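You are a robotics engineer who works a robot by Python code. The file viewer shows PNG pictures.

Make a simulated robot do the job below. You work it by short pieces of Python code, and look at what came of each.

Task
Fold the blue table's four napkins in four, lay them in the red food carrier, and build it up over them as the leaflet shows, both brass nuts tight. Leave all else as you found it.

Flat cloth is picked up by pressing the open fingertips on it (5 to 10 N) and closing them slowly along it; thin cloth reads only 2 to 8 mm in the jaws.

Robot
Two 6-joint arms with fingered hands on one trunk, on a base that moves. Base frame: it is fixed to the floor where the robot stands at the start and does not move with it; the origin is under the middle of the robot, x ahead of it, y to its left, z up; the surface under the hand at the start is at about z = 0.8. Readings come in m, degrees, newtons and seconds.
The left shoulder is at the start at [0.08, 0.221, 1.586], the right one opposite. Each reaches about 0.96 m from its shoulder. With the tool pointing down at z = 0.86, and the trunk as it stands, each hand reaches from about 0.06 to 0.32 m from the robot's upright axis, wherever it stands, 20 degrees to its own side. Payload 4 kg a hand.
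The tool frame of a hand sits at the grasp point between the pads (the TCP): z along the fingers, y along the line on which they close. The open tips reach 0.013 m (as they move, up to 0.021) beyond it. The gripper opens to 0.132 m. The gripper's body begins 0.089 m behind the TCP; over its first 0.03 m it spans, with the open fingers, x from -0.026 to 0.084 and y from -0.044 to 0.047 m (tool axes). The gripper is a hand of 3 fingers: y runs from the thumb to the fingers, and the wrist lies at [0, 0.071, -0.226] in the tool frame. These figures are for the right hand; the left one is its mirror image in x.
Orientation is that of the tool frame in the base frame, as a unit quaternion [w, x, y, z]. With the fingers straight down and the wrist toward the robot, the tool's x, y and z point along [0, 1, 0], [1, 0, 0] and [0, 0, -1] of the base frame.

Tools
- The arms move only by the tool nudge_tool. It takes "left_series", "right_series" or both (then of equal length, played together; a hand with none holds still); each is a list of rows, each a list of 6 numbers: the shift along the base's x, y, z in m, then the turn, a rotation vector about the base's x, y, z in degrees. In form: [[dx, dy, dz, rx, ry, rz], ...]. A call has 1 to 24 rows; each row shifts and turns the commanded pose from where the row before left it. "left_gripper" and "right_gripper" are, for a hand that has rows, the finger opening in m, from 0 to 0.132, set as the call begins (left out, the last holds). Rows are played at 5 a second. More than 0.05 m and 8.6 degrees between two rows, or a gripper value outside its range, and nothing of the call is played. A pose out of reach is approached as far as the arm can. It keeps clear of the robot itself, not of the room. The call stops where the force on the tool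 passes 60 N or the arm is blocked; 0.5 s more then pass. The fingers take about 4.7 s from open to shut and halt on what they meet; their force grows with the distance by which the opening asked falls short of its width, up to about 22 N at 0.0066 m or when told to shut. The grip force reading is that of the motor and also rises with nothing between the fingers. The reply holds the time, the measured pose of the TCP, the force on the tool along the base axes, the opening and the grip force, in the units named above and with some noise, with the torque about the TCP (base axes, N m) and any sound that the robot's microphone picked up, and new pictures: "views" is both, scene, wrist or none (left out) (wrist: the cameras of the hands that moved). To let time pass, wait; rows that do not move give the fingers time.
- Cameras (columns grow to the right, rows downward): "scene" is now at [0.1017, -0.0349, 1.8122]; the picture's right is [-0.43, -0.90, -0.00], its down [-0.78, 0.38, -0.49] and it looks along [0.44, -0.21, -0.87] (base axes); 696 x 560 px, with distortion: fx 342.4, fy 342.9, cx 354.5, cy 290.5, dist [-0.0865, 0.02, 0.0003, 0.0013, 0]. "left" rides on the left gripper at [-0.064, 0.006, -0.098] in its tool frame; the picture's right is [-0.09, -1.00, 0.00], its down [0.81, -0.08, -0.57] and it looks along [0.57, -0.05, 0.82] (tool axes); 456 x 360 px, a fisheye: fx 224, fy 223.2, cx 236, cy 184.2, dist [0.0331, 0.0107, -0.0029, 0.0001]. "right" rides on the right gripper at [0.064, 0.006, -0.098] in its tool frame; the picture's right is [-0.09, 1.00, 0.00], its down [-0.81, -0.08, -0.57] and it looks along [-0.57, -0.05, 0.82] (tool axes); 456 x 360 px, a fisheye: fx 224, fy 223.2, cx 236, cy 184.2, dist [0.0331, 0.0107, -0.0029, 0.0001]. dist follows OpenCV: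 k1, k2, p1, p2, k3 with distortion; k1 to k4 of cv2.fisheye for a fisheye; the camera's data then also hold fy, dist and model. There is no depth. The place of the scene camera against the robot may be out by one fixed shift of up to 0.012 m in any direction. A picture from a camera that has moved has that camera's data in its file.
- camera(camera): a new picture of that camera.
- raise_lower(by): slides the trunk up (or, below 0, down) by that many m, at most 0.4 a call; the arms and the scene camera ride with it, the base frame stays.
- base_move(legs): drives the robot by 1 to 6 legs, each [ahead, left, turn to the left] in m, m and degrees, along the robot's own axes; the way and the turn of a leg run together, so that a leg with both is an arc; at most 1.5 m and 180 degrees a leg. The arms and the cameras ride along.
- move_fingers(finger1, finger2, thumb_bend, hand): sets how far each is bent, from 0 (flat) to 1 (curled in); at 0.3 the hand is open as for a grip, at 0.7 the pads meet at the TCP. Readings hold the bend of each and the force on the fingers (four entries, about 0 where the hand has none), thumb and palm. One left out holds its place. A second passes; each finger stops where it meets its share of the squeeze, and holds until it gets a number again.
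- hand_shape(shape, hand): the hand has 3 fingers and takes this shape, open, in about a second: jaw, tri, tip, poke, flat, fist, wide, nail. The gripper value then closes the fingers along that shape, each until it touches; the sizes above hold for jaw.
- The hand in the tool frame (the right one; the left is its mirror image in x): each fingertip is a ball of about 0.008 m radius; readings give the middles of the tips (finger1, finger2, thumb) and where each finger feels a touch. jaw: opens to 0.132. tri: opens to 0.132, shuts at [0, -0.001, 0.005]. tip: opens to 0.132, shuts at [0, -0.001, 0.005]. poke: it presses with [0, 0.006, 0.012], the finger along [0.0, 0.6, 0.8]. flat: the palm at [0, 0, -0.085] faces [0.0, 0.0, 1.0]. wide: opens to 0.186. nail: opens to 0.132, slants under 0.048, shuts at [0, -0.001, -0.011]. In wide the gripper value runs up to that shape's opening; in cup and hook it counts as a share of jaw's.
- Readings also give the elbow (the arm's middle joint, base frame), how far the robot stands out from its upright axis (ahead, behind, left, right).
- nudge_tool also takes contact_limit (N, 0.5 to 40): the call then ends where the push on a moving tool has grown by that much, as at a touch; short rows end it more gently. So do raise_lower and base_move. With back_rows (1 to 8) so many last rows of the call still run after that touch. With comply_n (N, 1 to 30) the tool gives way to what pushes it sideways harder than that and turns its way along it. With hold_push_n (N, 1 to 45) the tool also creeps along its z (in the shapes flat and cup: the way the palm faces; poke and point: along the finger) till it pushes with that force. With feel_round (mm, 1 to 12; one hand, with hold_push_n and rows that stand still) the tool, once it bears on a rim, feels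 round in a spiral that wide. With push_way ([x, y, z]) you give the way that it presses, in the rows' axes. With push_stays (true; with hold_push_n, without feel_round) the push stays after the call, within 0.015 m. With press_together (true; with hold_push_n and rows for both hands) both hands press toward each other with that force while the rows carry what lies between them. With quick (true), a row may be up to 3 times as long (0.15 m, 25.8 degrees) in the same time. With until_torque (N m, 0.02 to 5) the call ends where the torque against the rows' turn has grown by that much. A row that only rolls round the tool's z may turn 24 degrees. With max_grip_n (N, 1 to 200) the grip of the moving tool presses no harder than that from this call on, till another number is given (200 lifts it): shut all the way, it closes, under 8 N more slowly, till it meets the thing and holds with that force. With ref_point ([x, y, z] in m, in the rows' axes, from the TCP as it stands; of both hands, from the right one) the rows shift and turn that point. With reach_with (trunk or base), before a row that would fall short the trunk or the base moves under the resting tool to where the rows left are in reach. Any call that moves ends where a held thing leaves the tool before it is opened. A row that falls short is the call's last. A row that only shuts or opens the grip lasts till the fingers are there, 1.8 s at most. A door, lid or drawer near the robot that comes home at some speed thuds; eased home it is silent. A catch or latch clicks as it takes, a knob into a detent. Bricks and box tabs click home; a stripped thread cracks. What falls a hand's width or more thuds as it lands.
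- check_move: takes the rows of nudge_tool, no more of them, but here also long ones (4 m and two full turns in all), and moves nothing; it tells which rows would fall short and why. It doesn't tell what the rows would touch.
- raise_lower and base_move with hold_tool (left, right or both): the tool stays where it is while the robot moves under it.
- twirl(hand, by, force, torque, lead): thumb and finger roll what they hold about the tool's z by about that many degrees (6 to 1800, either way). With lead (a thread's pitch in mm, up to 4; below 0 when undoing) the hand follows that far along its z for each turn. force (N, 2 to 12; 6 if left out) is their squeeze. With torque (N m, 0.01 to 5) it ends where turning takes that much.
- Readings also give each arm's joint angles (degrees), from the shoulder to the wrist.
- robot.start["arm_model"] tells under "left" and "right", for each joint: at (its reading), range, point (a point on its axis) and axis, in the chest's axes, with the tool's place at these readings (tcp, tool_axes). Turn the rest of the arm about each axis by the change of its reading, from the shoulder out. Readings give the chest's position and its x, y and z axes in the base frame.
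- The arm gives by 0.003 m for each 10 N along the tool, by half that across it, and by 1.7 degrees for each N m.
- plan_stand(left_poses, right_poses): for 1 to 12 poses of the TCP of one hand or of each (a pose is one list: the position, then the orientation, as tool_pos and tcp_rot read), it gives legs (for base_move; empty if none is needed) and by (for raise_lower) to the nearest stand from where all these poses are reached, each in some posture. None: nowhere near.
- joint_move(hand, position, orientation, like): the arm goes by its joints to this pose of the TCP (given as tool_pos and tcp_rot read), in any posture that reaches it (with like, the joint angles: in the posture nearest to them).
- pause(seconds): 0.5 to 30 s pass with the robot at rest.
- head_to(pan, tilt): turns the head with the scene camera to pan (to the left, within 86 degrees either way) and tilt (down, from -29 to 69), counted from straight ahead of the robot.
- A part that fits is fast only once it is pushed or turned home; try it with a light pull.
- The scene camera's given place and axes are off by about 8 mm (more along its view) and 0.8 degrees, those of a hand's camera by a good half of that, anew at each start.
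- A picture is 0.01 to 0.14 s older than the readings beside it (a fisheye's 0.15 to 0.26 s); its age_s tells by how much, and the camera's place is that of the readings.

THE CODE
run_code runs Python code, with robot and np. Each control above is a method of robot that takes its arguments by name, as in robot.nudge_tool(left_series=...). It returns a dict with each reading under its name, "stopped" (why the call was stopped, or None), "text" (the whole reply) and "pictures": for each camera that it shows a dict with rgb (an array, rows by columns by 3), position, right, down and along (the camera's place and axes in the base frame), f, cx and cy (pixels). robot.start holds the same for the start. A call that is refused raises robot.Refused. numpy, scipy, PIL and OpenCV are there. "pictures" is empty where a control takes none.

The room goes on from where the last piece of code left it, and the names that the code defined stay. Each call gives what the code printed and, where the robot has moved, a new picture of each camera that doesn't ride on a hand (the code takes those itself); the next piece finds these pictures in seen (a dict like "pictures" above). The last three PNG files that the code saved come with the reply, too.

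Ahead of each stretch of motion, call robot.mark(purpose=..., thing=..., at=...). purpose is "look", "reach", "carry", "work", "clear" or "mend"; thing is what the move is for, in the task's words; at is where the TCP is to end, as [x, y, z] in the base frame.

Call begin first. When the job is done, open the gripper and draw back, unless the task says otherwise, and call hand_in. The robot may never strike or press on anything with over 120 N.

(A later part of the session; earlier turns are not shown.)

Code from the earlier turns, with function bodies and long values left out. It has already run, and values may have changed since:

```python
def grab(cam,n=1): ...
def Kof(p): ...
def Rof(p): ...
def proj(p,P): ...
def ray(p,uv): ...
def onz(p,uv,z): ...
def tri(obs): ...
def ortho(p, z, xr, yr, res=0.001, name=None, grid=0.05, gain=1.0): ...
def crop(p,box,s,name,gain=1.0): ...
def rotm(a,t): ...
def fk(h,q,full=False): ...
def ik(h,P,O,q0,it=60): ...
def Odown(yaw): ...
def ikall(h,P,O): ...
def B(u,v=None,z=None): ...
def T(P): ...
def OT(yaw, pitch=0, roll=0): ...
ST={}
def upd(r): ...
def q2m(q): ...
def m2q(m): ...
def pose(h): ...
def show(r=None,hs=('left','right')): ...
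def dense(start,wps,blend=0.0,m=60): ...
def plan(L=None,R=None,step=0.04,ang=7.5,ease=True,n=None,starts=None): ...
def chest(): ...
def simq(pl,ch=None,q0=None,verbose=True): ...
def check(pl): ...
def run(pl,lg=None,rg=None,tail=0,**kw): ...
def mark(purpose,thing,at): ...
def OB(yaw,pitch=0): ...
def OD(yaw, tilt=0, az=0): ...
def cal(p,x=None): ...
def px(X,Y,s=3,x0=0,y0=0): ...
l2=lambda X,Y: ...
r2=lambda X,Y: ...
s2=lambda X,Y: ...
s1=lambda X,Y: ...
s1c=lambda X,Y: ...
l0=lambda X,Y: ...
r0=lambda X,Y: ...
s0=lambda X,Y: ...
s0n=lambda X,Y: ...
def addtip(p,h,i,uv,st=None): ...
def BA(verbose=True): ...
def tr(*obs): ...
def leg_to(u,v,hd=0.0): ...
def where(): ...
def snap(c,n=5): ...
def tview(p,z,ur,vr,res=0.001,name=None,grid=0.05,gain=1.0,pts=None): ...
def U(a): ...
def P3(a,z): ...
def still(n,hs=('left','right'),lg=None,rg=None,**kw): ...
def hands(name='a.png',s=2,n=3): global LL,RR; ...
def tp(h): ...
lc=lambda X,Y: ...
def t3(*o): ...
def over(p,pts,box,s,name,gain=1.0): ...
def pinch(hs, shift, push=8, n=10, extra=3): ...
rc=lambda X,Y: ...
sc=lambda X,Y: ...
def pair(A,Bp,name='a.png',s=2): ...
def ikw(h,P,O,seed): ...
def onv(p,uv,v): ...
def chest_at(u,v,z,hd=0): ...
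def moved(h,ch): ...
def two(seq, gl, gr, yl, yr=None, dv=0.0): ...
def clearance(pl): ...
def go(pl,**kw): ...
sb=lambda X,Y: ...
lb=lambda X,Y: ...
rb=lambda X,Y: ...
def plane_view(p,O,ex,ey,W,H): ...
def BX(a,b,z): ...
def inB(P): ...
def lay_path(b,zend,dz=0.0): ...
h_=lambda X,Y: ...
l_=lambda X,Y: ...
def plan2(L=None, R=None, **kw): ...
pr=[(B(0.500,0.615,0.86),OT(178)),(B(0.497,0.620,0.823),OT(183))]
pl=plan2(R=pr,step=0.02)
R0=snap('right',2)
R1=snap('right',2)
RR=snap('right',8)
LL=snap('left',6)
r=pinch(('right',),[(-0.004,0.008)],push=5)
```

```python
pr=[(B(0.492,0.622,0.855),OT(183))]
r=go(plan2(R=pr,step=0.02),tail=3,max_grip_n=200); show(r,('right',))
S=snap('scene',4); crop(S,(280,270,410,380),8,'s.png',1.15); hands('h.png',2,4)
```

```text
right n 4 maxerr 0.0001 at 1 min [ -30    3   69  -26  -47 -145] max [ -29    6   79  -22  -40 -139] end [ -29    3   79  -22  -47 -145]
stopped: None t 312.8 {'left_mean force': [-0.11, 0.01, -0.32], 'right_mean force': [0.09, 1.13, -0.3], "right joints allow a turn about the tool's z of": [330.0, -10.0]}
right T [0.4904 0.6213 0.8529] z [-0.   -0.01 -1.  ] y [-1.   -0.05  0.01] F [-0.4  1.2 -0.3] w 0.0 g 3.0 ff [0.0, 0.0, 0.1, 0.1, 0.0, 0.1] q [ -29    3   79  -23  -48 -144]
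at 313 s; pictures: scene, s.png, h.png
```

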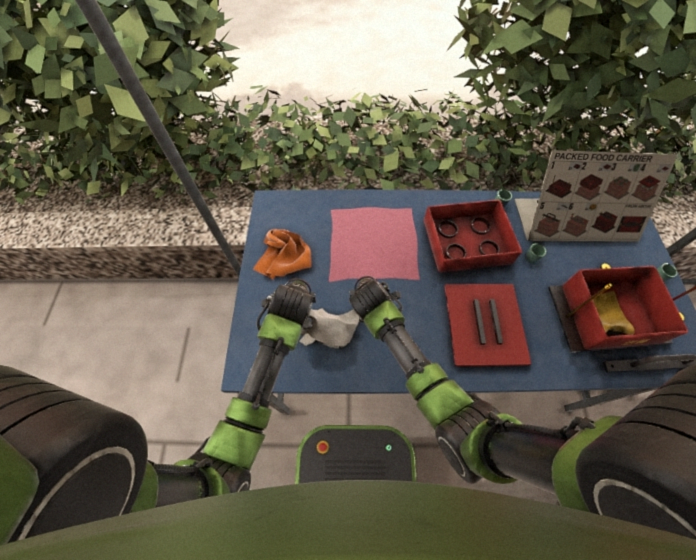

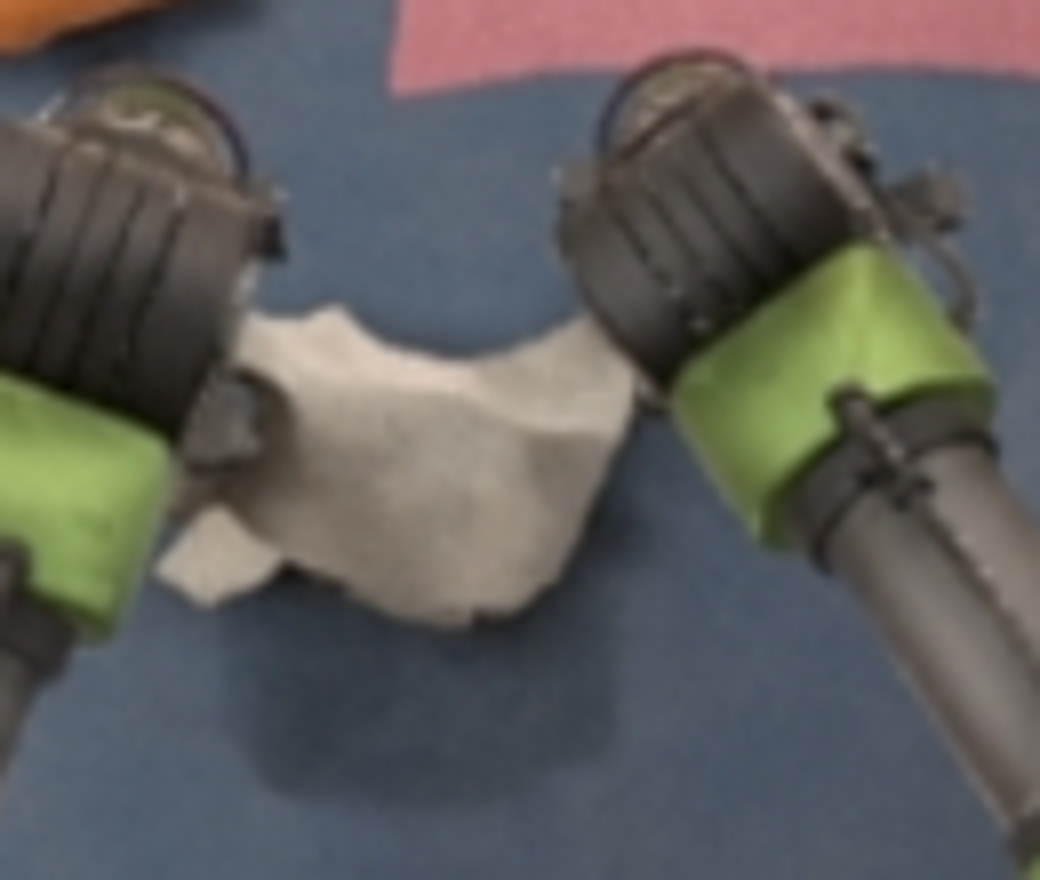

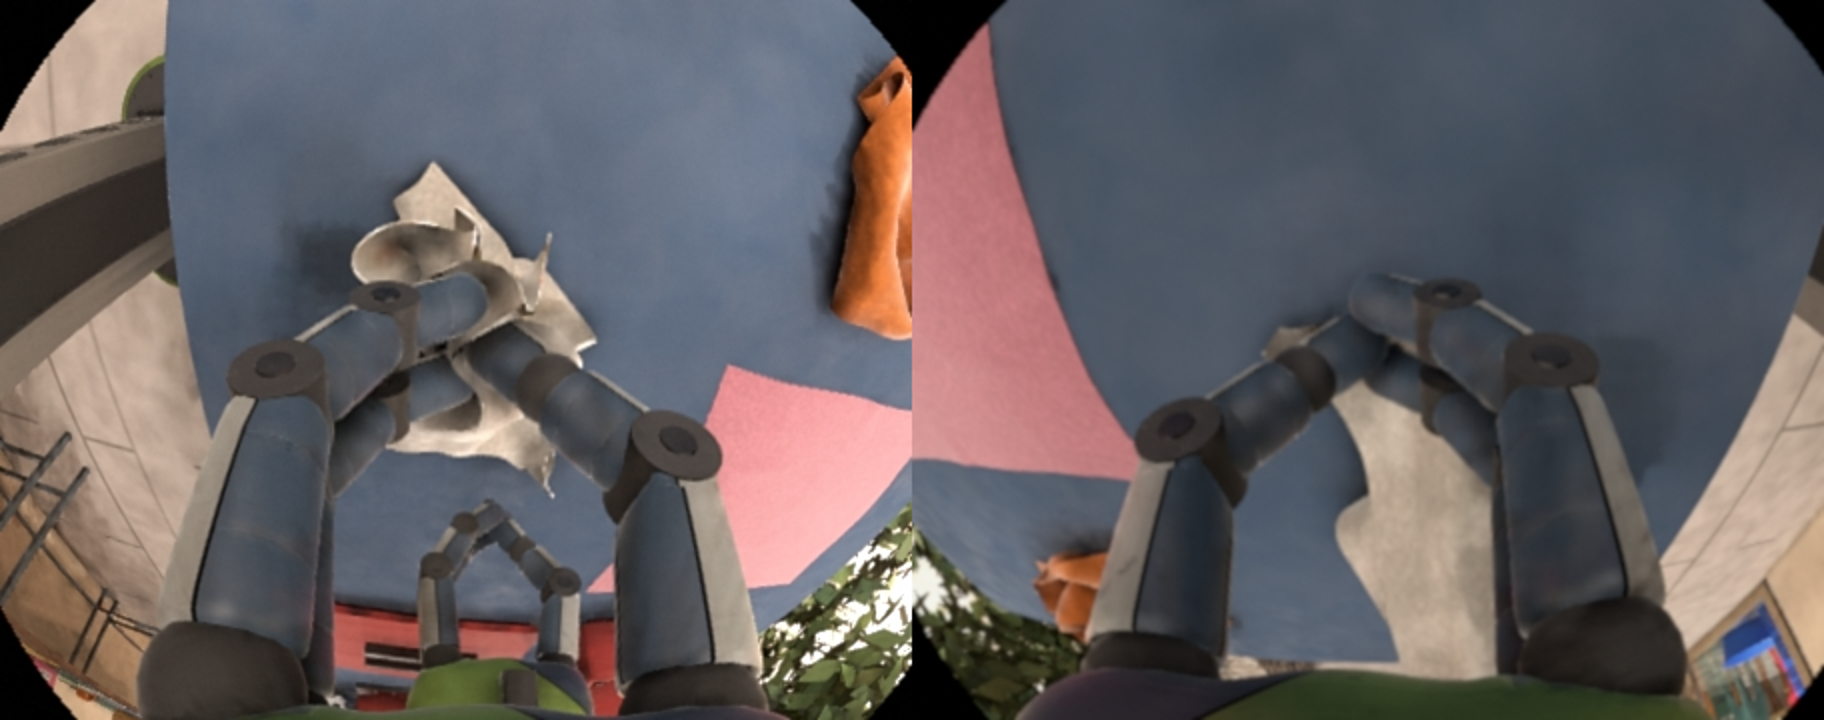

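```python
r=still(7,('right',),rg=0.05); show(r,('right',))
RR=snap('right',8); LL=snap('left',8); S=snap('scene',6)
crop(RR,(130,130,300,270),6,'r.png',1.2); crop(LL,(200,180,300,280),9,'l.png',1.0); crop(S,(325,295,380,350),16,'s.png',1.15)
```

```text
stopped: None t 315.6 {'left_mean force': [-0.12, -0.01, -0.32], 'right_mean force': [0.13, 1.05, -0.42], "right joints allow a turn about the tool's z of": [330.0, -10.0]}
right T [0.4904 0.6212 0.8528] z [-0.   -0.01 -1.  ] y [-1.   -0.05  0.01] F [-0.1  1.3 -0.5] w 0.0494 g 0.1 ff [0.0, 0.0, 0.0, 0.1, 0.0, 0.1] q [ -29    3   79  -23  -48 -144]
at 316 s; pictures: scene, r.png, l.png, s.png
```

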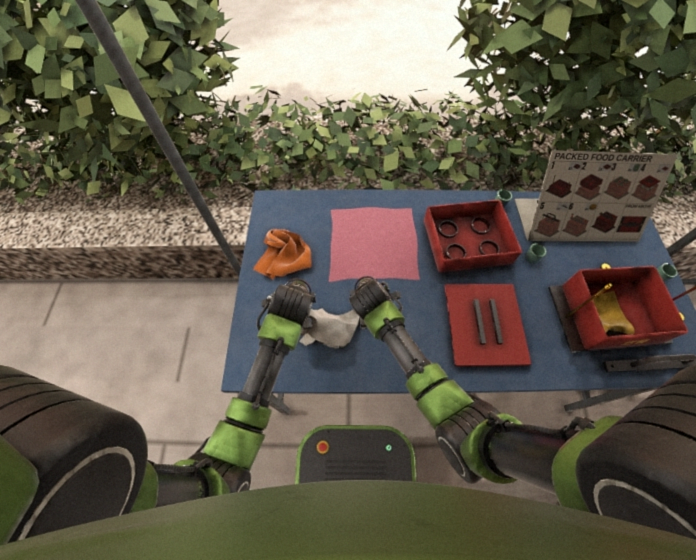

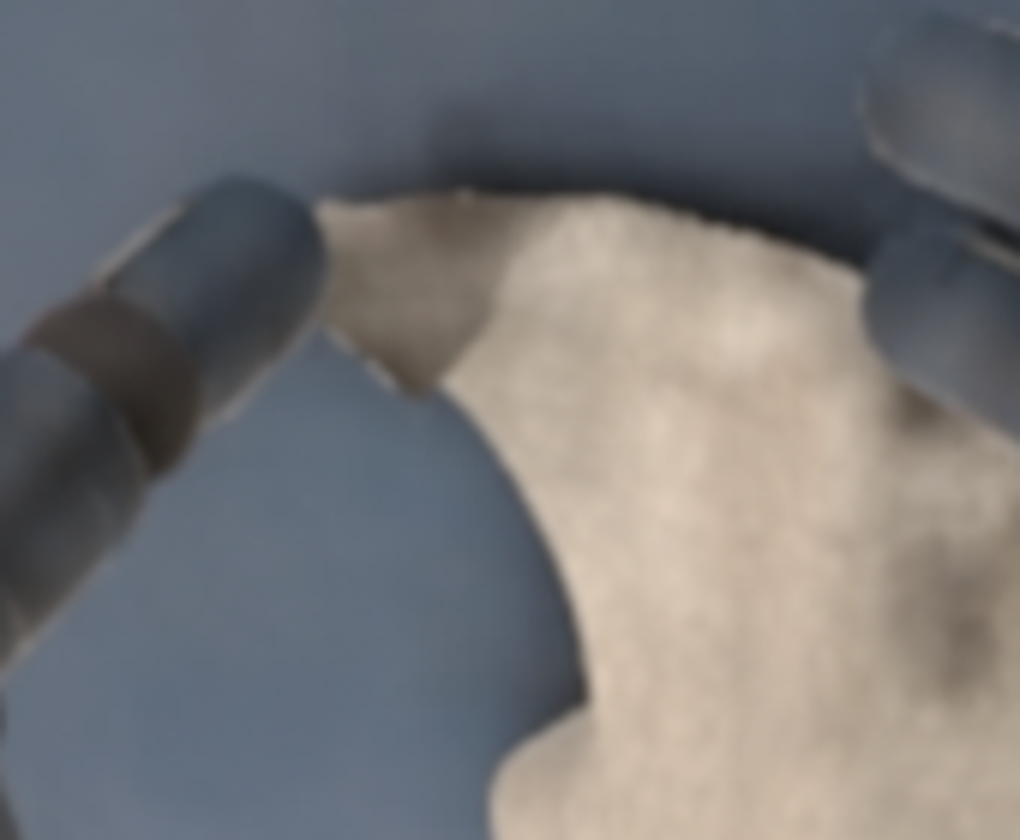

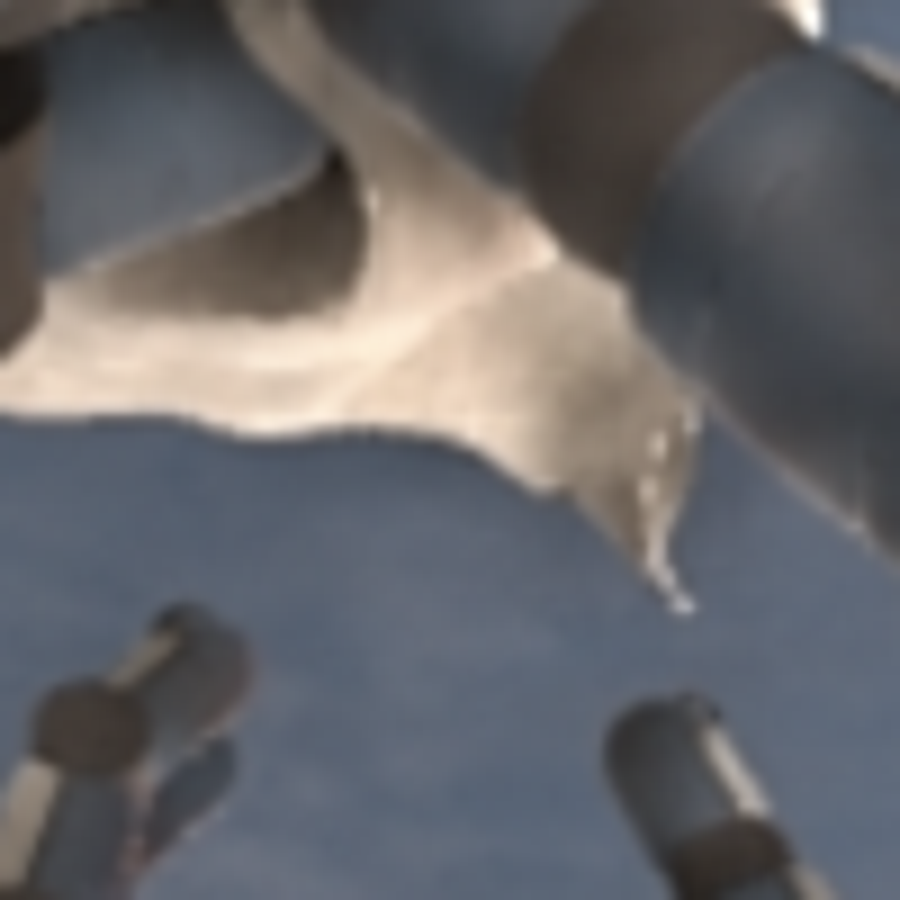

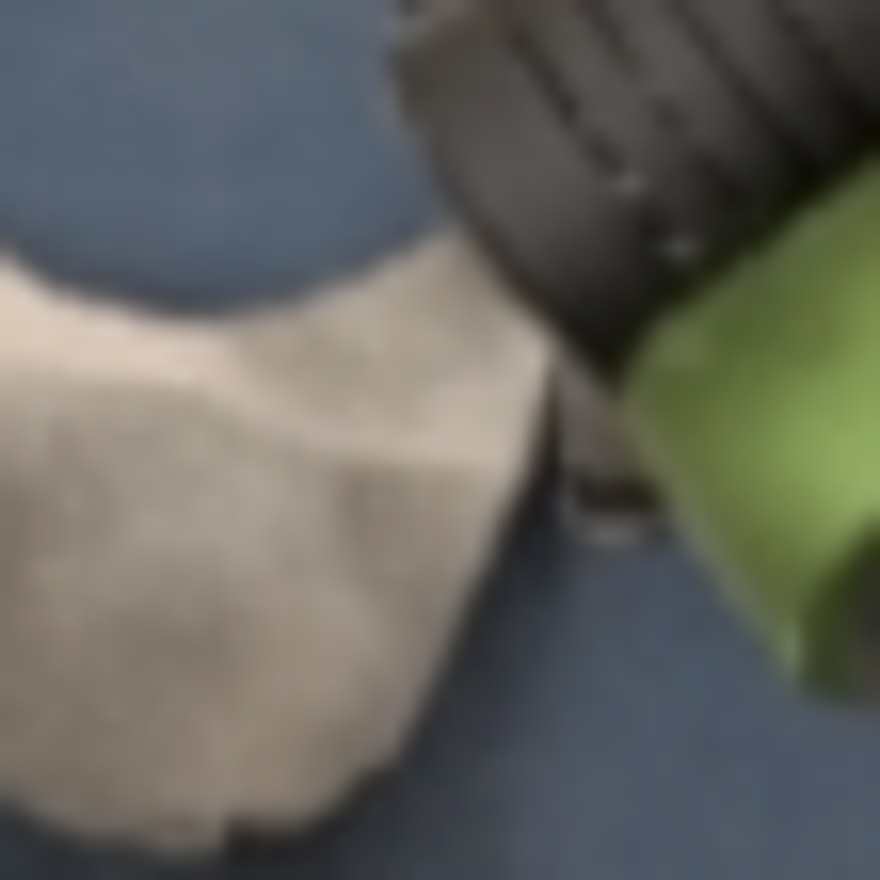

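```python
tipL=px(685,610,9,200,180)
for uv in ((175.5,177.5),(183,163.5)): print(uv,t3((LL,tipL),(RR,uv)))
print('base L',t3((LL,px(690,410,9,200,180)),(RR,px(420,398,6,130,130))))
print('base R',t3((LL,px(560,490,9,200,180)),(RR,px(540,200,6,130,130))))
print('base R',t3((LL,px(540,490,9,200,180)),(RR,px(600,198,6,130,130))))
for z in (0.803,0.815,0.825): print(z,[T(onz(RR,px(X,Y,6,130,130),z)).round(3).tolist()[0][:2] for X,Y in((420,398),(470,195),(600,198),(860,275),(530,520))])
```

```text
(175.5, 177.5) (array([0.5265, 0.6343, 0.83  ]), [0.0011, 0.0011])
(183, 163.5) (array([0.5253, 0.6283, 0.8239]), [0.0028, 0.0028])
base L (array([0.5179, 0.6622, 0.8159]), [0.0015, 0.0015])
base R (array([0.5029, 0.6369, 0.8104]), [0.0043, 0.0043])
base R (array([0.4975, 0.6371, 0.8113]), [0.0064, 0.0064])
0.803 [[0.519, 0.671], [0.508, 0.639], [0.492, 0.64], [0.457, 0.653], [0.506, 0.696]]
0.815 [[0.517, 0.662], [0.507, 0.632], [0.491, 0.633], [0.459, 0.646], [0.504, 0.685]]
0.825 [[0.514, 0.655], [0.505, 0.627], [0.491, 0.628], [0.461, 0.639], [0.503, 0.676]]
at 316 s; pictures: none, as the robot has not moved
```

```python
pr=[(B(0.514,0.642,0.85),OT(178)),(B(0.517,0.646,0.8185),OT(176))]
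mark('mend','white napkin',pr[-1][0])
pl=plan2(R=pr,step=0.015); clearance(pl)
r=go(pl,tail=2,rg=0.04); show(r,('right',))
RR=snap('right',4); LL=snap('left',4); pair(LL,RR,'h.png')
```

```text
min axis distance between arms 0.140
right n 6 maxerr 0.0002 at 6 min [ -31    3   62  -32  -48 -144] max [ -29   11   79  -22  -44 -128] end [ -31   11   62  -32  -44 -128]
stopped: None t 317.6 {'left_mean force': [-0.13, -0.03, -0.37], 'right_mean force': [0.74, 0.97, 0.18], "right joints allow a turn about the tool's z of": [90.0, -20.0]}
right T [0.5173 0.6463 0.8184] z [-0.  0. -1.] y [-1.    0.06  0.  ] F [0.5 1.2 0.3] w 0.0405 g 0.0 ff [0.1, 0.1, 0.0, 0.0, 0.0, 0.0] q [ -31   11   63  -31  -44 -128]
at 318 s; pictures: scene, h.png
```

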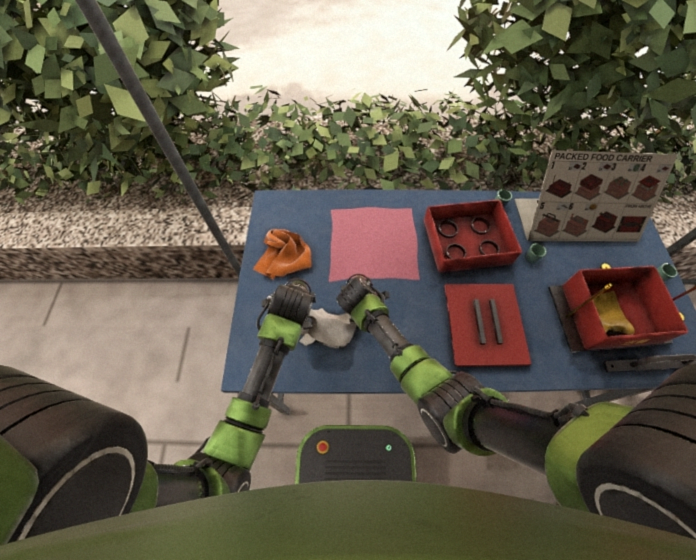

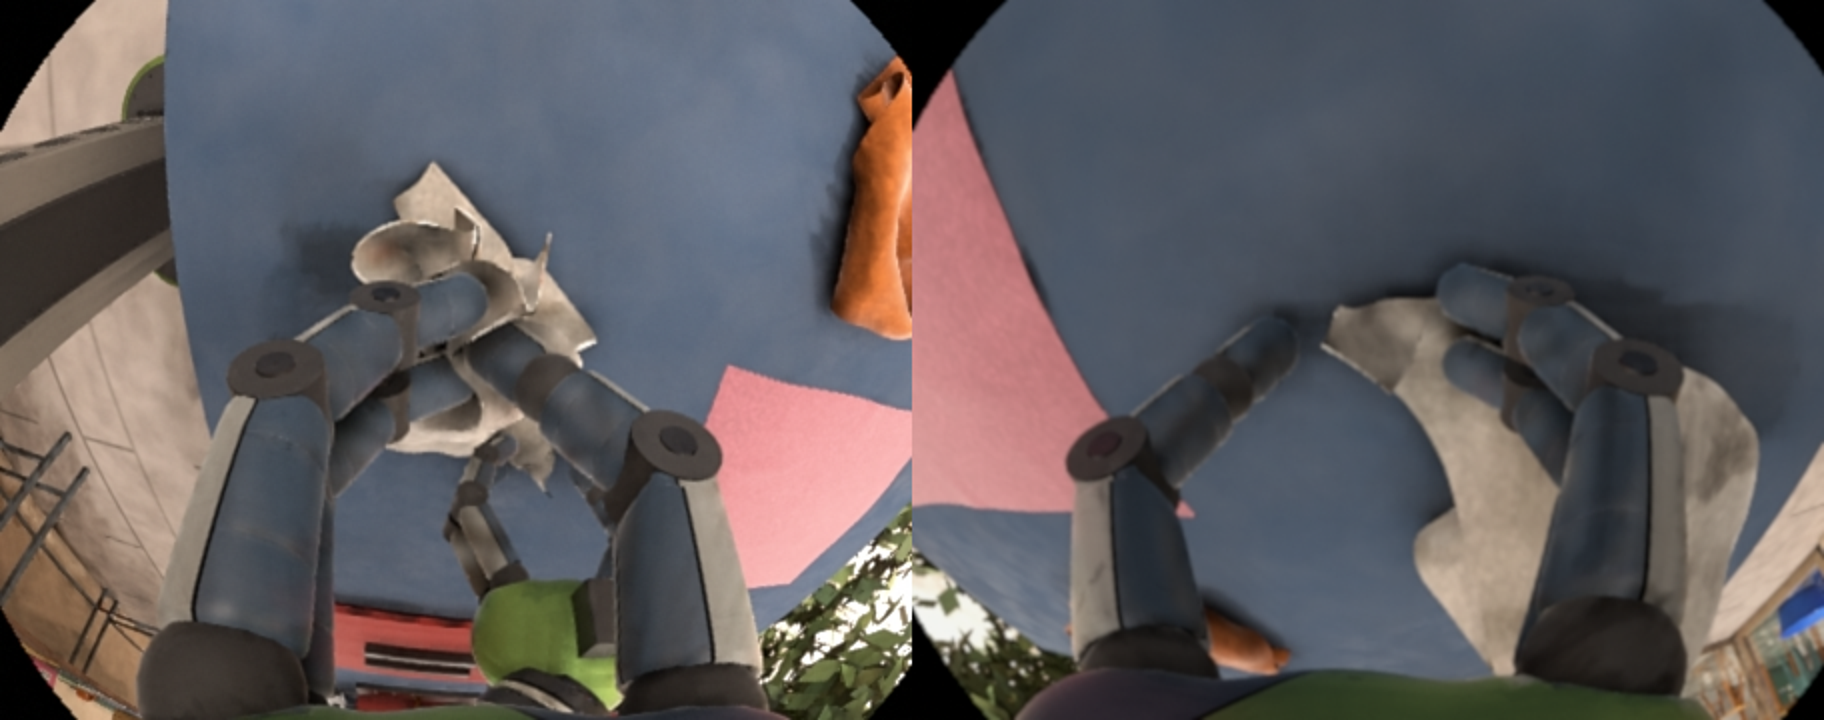

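```python
r=still(10,('right',),rg=0.0,max_grip_n=200); show(r,('right',))
hands('h.png',2,3)
```

```text
stopped: None t 321.7 {'left_mean force': [-0.09, -0.08, -0.36], 'right_mean force': [0.72, 1.27, 0.15], "right joints allow a turn about the tool's z of": [90.0, -20.0]}
right T [0.5173 0.6464 0.8184] z [-0.  0. -1.] y [-1.    0.06  0.  ] F [0.5 1.5 0.3] w 0.0 g 21.9 ff [0.1, 0.0, 0.0, 0.1, 0.1, 0.0] q [ -31   11   63  -31  -44 -128]
at 322 s; pictures: scene, h.png
```

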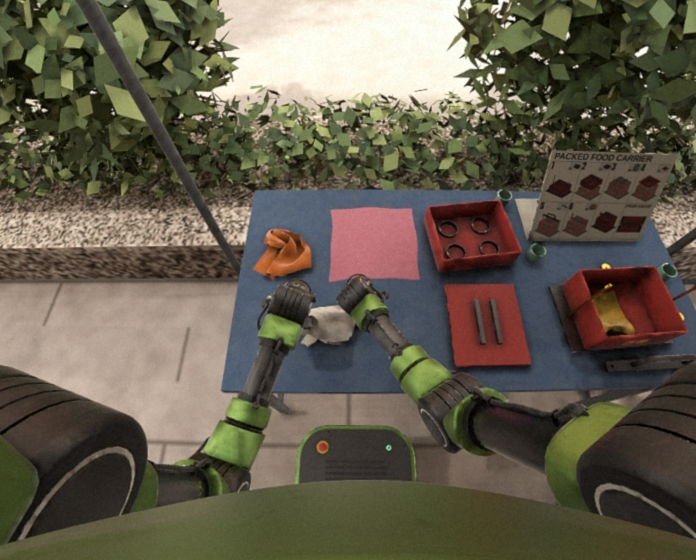

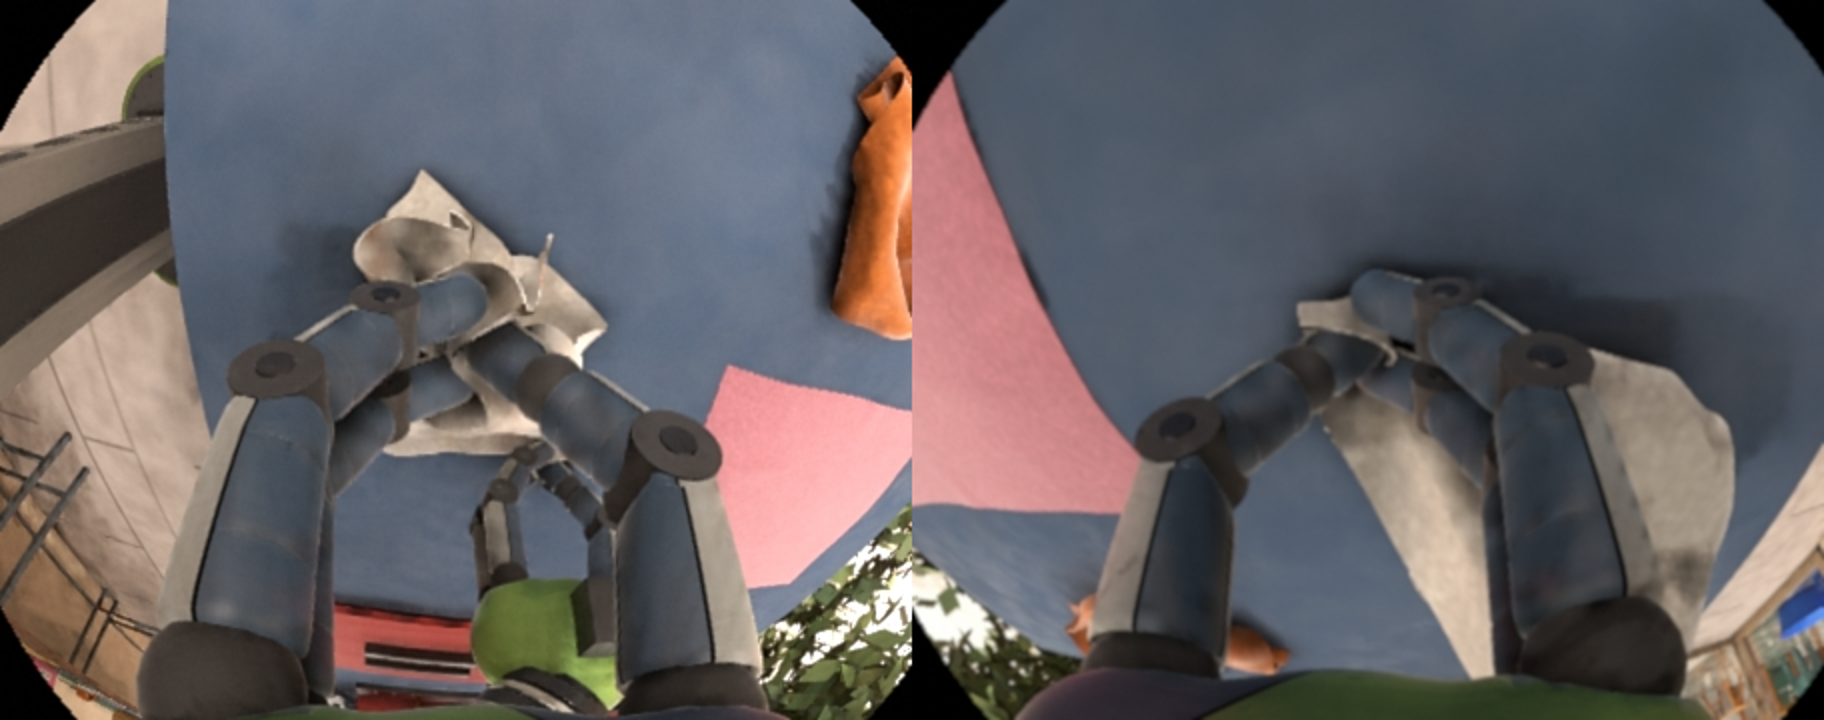

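```python
pL=[(B(0.46,0.79,0.97),OT(-175)),(B(0.46,0.775,1.09),OT(-176,4))]
pr=[(B(0.48,0.60,0.93),OT(176)),(B(0.46,0.538,1.09),OT(176,4))]
mark('mend','white napkin',pr[-1][0])
pl=plan2(L=pL,R=pr,step=0.025); clearance(pl)
r=go(pl,tail=4); show(r,('left','right'))
S=snap('scene',4); crop(S,(250,230,460,400),5,'s.png',1.15); hands('h.png',2,3)
```

```text
min axis distance between arms 0.141
left n 13 maxerr 0.0002 at 2 min [ -19  -11  104  -16  -81 -160] max [ -16   -6  128  -15  -57 -154] end [ -19   -6  128  -16  -81 -160]
right n 13 maxerr 0.0000 at 2 min [ -31   -5   62  -31  -81 -159] max [ -21   11  127  -17  -43 -129] end [ -21   -5  127  -17  -81 -159]
stopped: None t 325.2 {'left_mean force': [-0.91, -5.49, -1.42], 'right_mean force': [1.42, 5.92, 0.24], "left joints allow a turn about the tool's z of": [10.0, -60.0], "right joints allow a turn about the tool's z of": [60.0, -10.0]}
left T [0.4592 0.7732 1.0899] z [ 0.07  0.   -1.  ] y [-1.   -0.07 -0.07] F [ 0.4 -5.6 -1.4] w 0.0 g 21.9 ff [0.0, 0.1, 0.1, 0.1, 0.0, 0.1] q [ -19   -6  128  -16  -81 -160]
right T [0.4602 0.5389 1.0909] z [ 0.07  0.   -1.  ] y [-0.99  0.07 -0.07] F [0.1 6.6 0.5] w 0.0 g 21.9 ff [0.1, 0.0, 0.0, 0.0, 0.1, 0.1] q [ -21   -5  127  -17  -81 -159]
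at 326 s; pictures: scene, s.png, h.png
```

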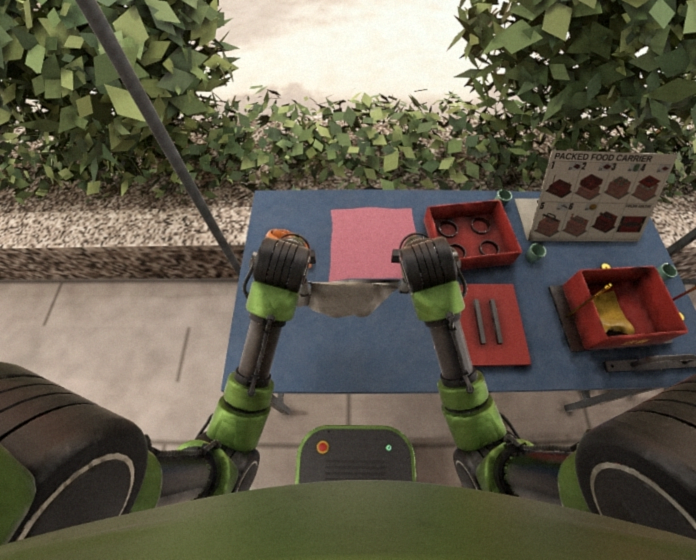

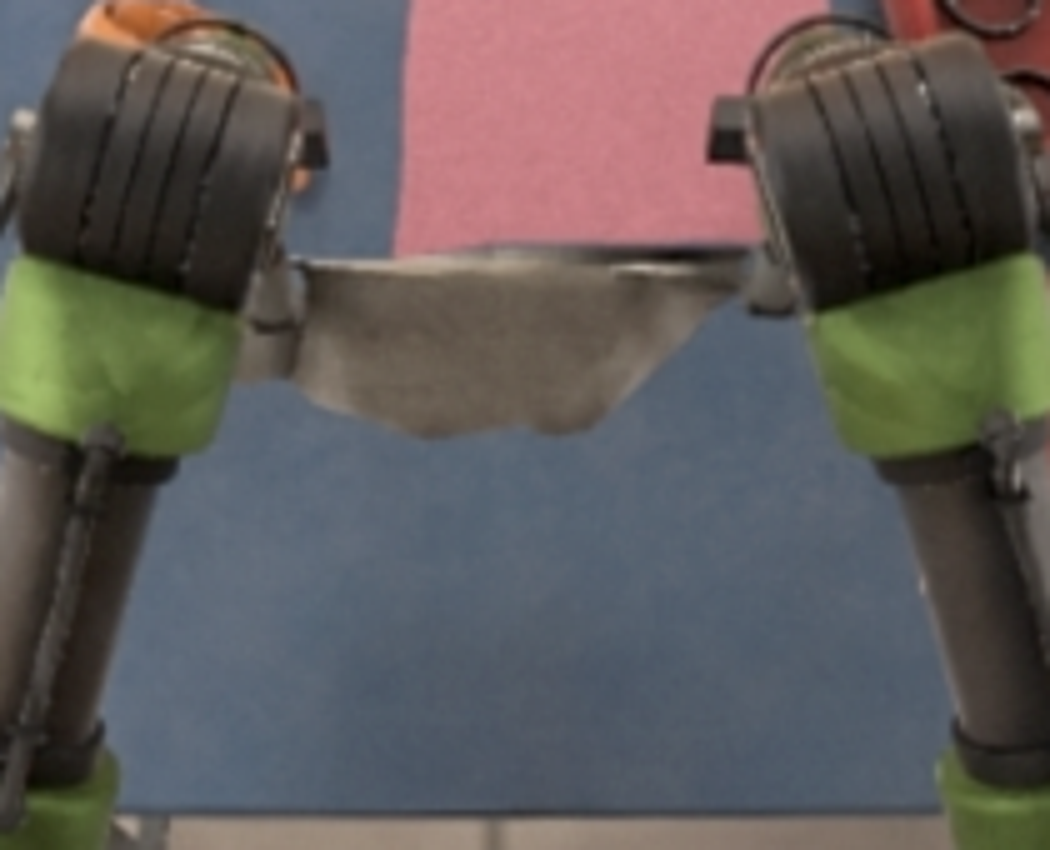

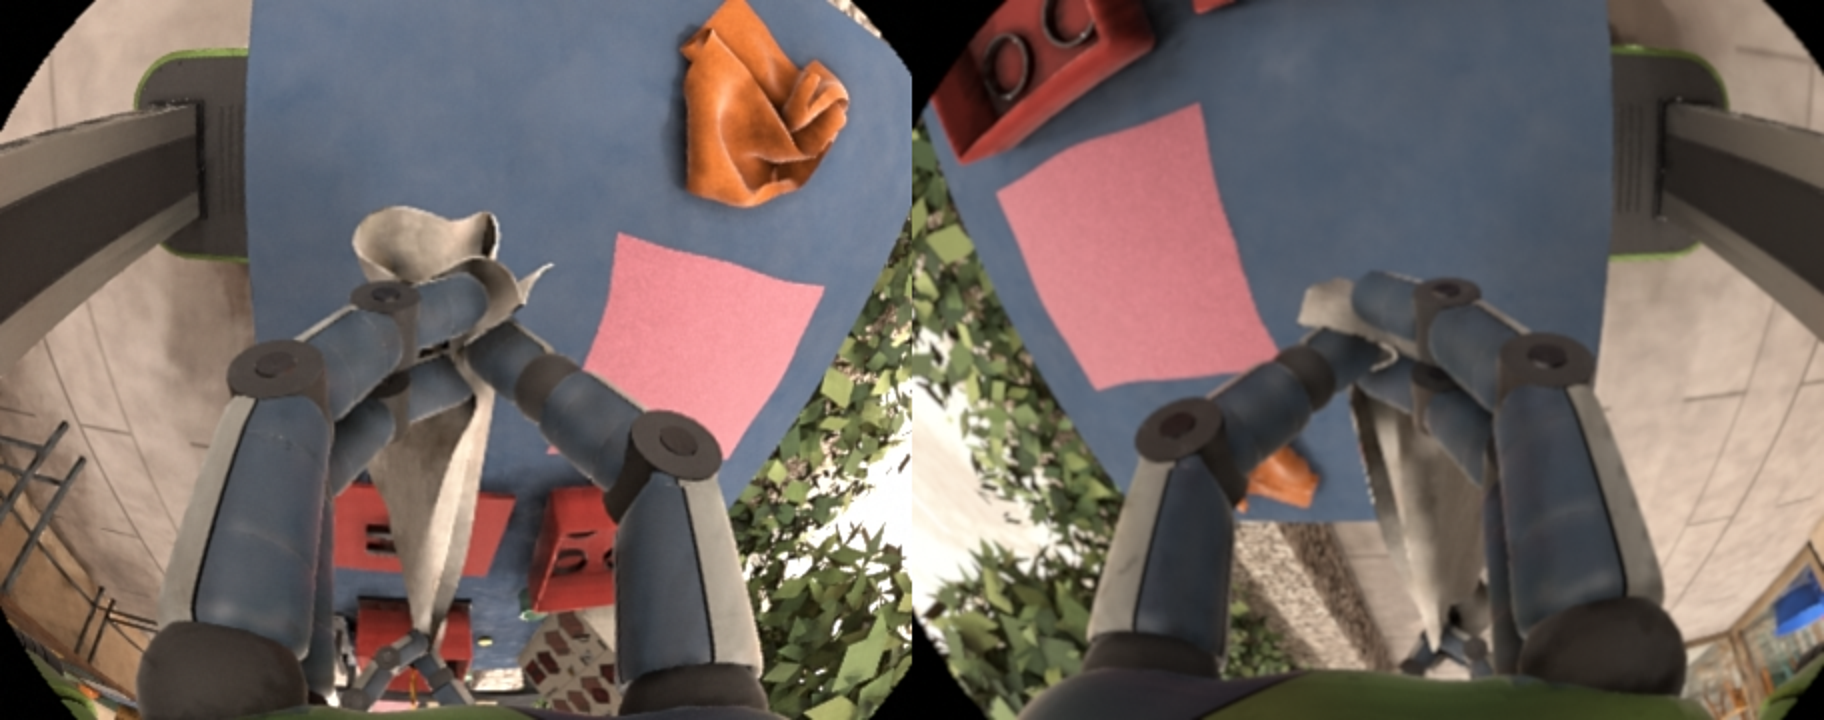

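```python
def onu(p,uv,u):
    d=T(ray(p,uv)); o=T(p['position']); return o+d*((u-o[0])/d[:,0])[:,None]
print(T(S['position']))
for X,Y in ((430,437),(570,433),(300,385),(735,290),(240,378)):
    print((X,Y),[onu(S,px(X,Y,5,250,230),u).round(3).tolist()[0] for u in (0.42,0.46,0.49)])
LL=snap('left',8); RR=snap('right',8)
crop(LL,(160,80,300,340),4,'l.png',1.1); crop(RR,(180,120,320,350),4,'r.png',1.2)
```

```text
[0.09923614 0.65405759 1.75803701]
(430, 437) [[0.42, 0.7, 0.991], [0.46, 0.706, 0.896], [0.49, 0.711, 0.824]]
(570, 433) [[0.42, 0.633, 0.997], [0.46, 0.63, 0.902], [0.49, 0.628, 0.831]]
(300, 385) [[0.42, 0.757, 1.052], [0.46, 0.769, 0.964], [0.49, 0.779, 0.898]]
(735, 290) [[0.42, 0.57, 1.145], [0.46, 0.559, 1.069], [0.49, 0.551, 1.012]]
(240, 378) [[0.42, 0.783, 1.059], [0.46, 0.799, 0.972], [0.49, 0.811, 0.907]]
at 326 s; pictures: l.png, r.png
```

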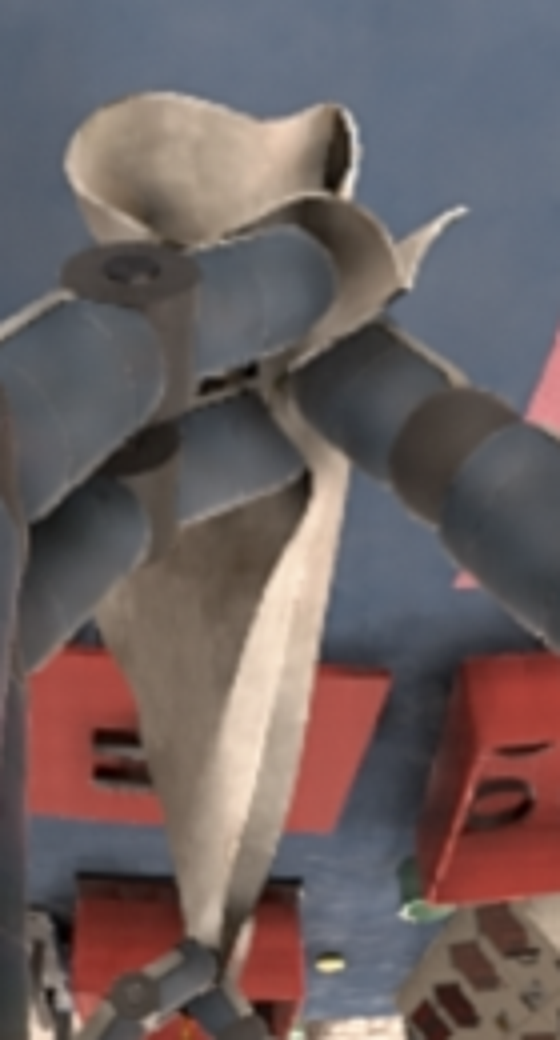

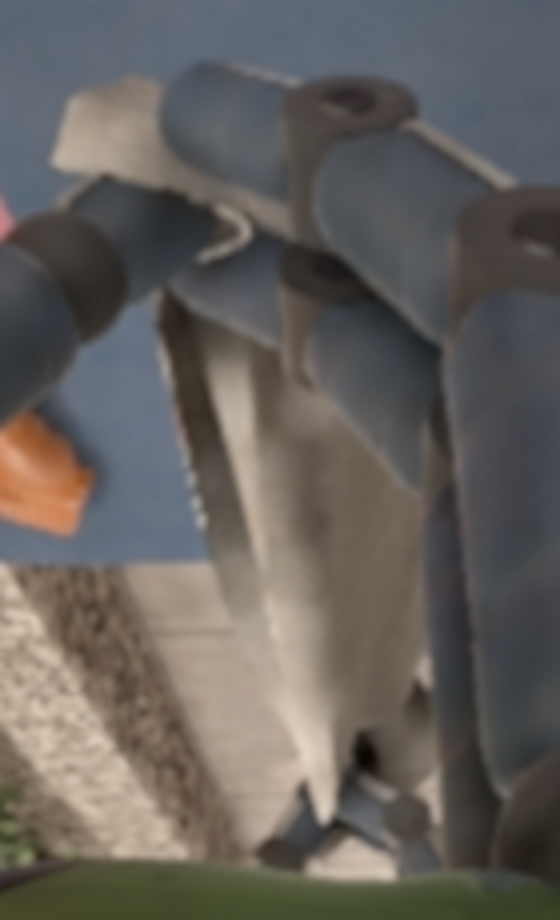

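```python
def shake(du,dz=None,dv0=0.0):
    dz=dz or [0]*len(du)
    L=[list(B(a,-dv0 if i==0 else 0,z))+[0,0,0] for i,(a,z) in enumerate(zip(du,dz))]
    R=[list(B(a,dv0 if i==0 else 0,z))+[0,0,0] for i,(a,z) in enumerate(zip(du,dz))]
    return L,R
Ls,Rs=shake([0.07,0.09,-0.09,-0.09,0.09,0.09,-0.09,-0.07,0,0,0,0,0],[0.0,0.02,-0.02,0,0,0.02,-0.02,0,0,0,0,0,0],0.004)
print(robot.check_move(left_series=Ls,right_series=Rs)['text'][:200])
mark('mend','white napkin',B(0.46,0.54,1.09))
r=upd(robot.nudge_tool(left_series=Ls,right_series=Rs,quick=True)); show(r,('left','right'))
S=snap('scene',4); crop(S,(250,230,460,400),5,'s.png',1.15); hands('h.png',2,3)
```

```text
every row is in reach
left fingertips at the last pose, as now bent (base frame): [[0.609, 0.668, 1.084], [0.605, 0.644, 1.085], [0.619, 0.655, 1.086]]
right fingertips at the last pose, as now bent (
stopped: None t 328.4 {'left_mean force': [-0.66, -1.77, -0.77], 'right_mean force': [-0.23, 2.04, -0.17], "left joints allow a turn about the tool's z of": [10.0, -60.0], "right joints allow a turn about the tool's z of": [60.0, -10.0]}
left T [0.4605 0.7708 1.0896] z [ 0.07  0.01 -1.  ] y [-1.   -0.07 -0.07] F [ 0.4 -1.5 -1.1] w 0.0 g 21.9 ff [0.0, 0.0, 0.0, 0.1, 0.1, 0.1] q [ -20   -6  128  -17  -82 -160]
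right T [0.4612 0.5424 1.0896] z [ 0.07 -0.   -1.  ] y [-0.99  0.07 -0.07] F [ 0.1  2.4 -1. ] w 0.0 g 22.4 ff [0.0, 0.0, 0.0, 0.0, 0.0, 0.0] q [ -22   -5  127  -18  -82 -158]
at 331 s; pictures: scene, s.png, h.png
```

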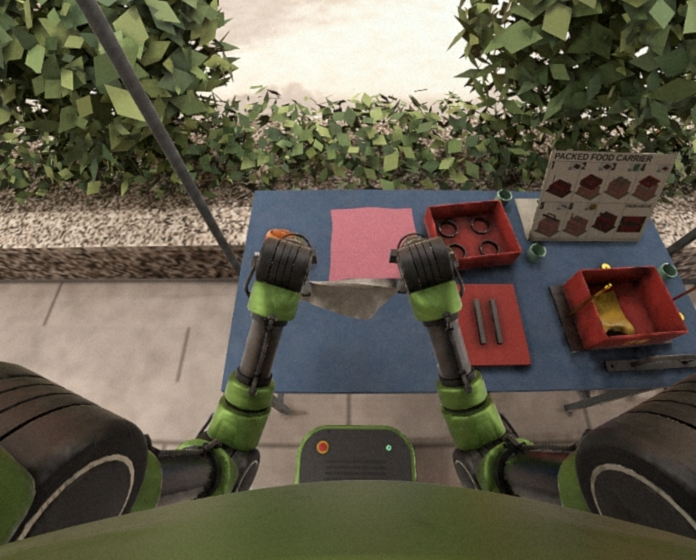

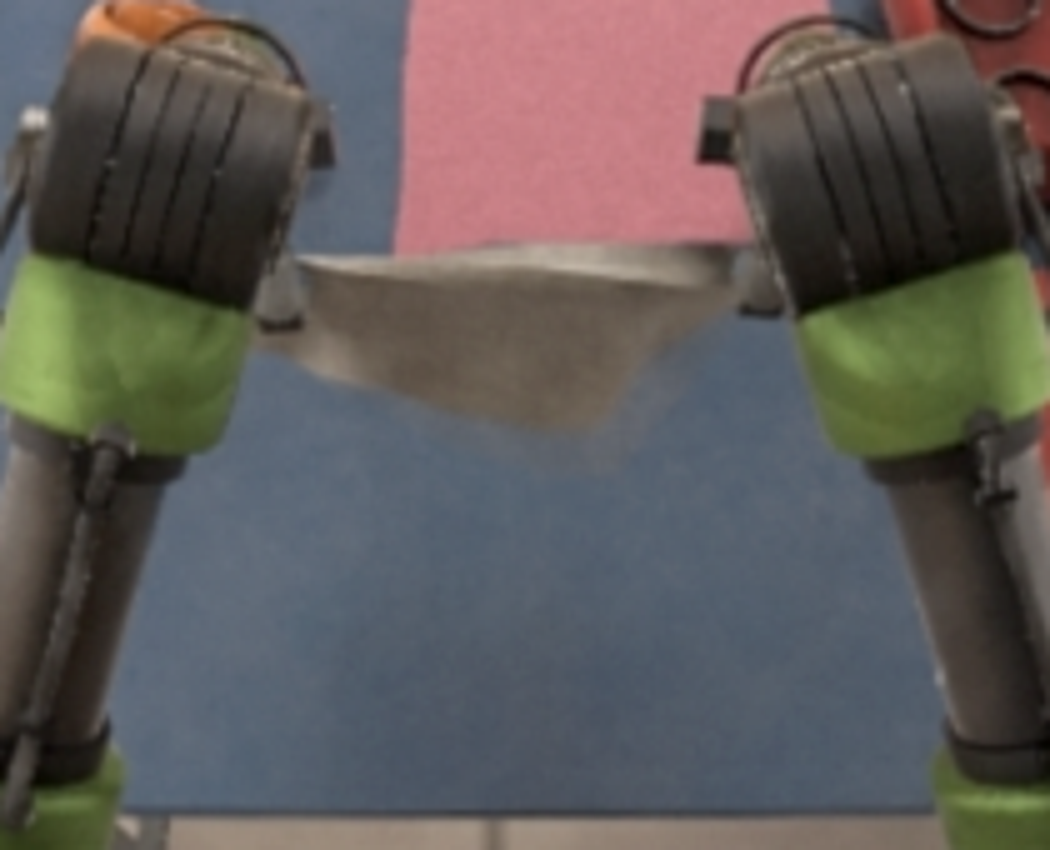

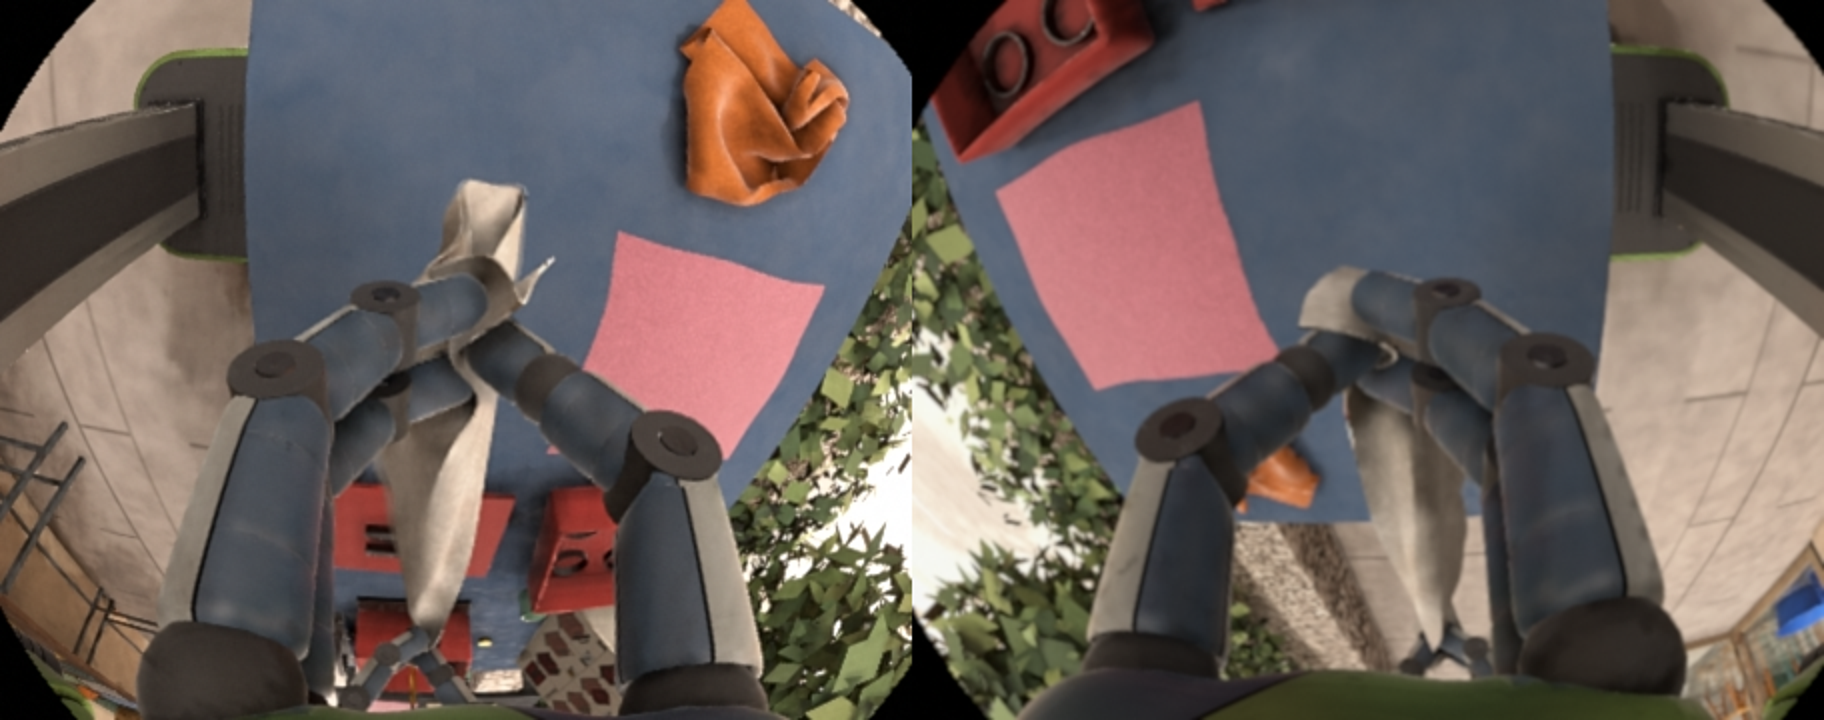

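```python
r=upd(robot.pause(seconds=1.0))
S=snap('scene',6); crop(S,(285,255,425,345),8,'s.png',1.4)
LL=snap('left',6); RR=snap('right',6)
crop(LL,(170,70,300,250),6,'l.png',1.1); crop(RR,(170,110,320,350),4,'r.png',1.2)
```

```text
at 332 s; pictures: scene, s.png, l.png, r.png
```

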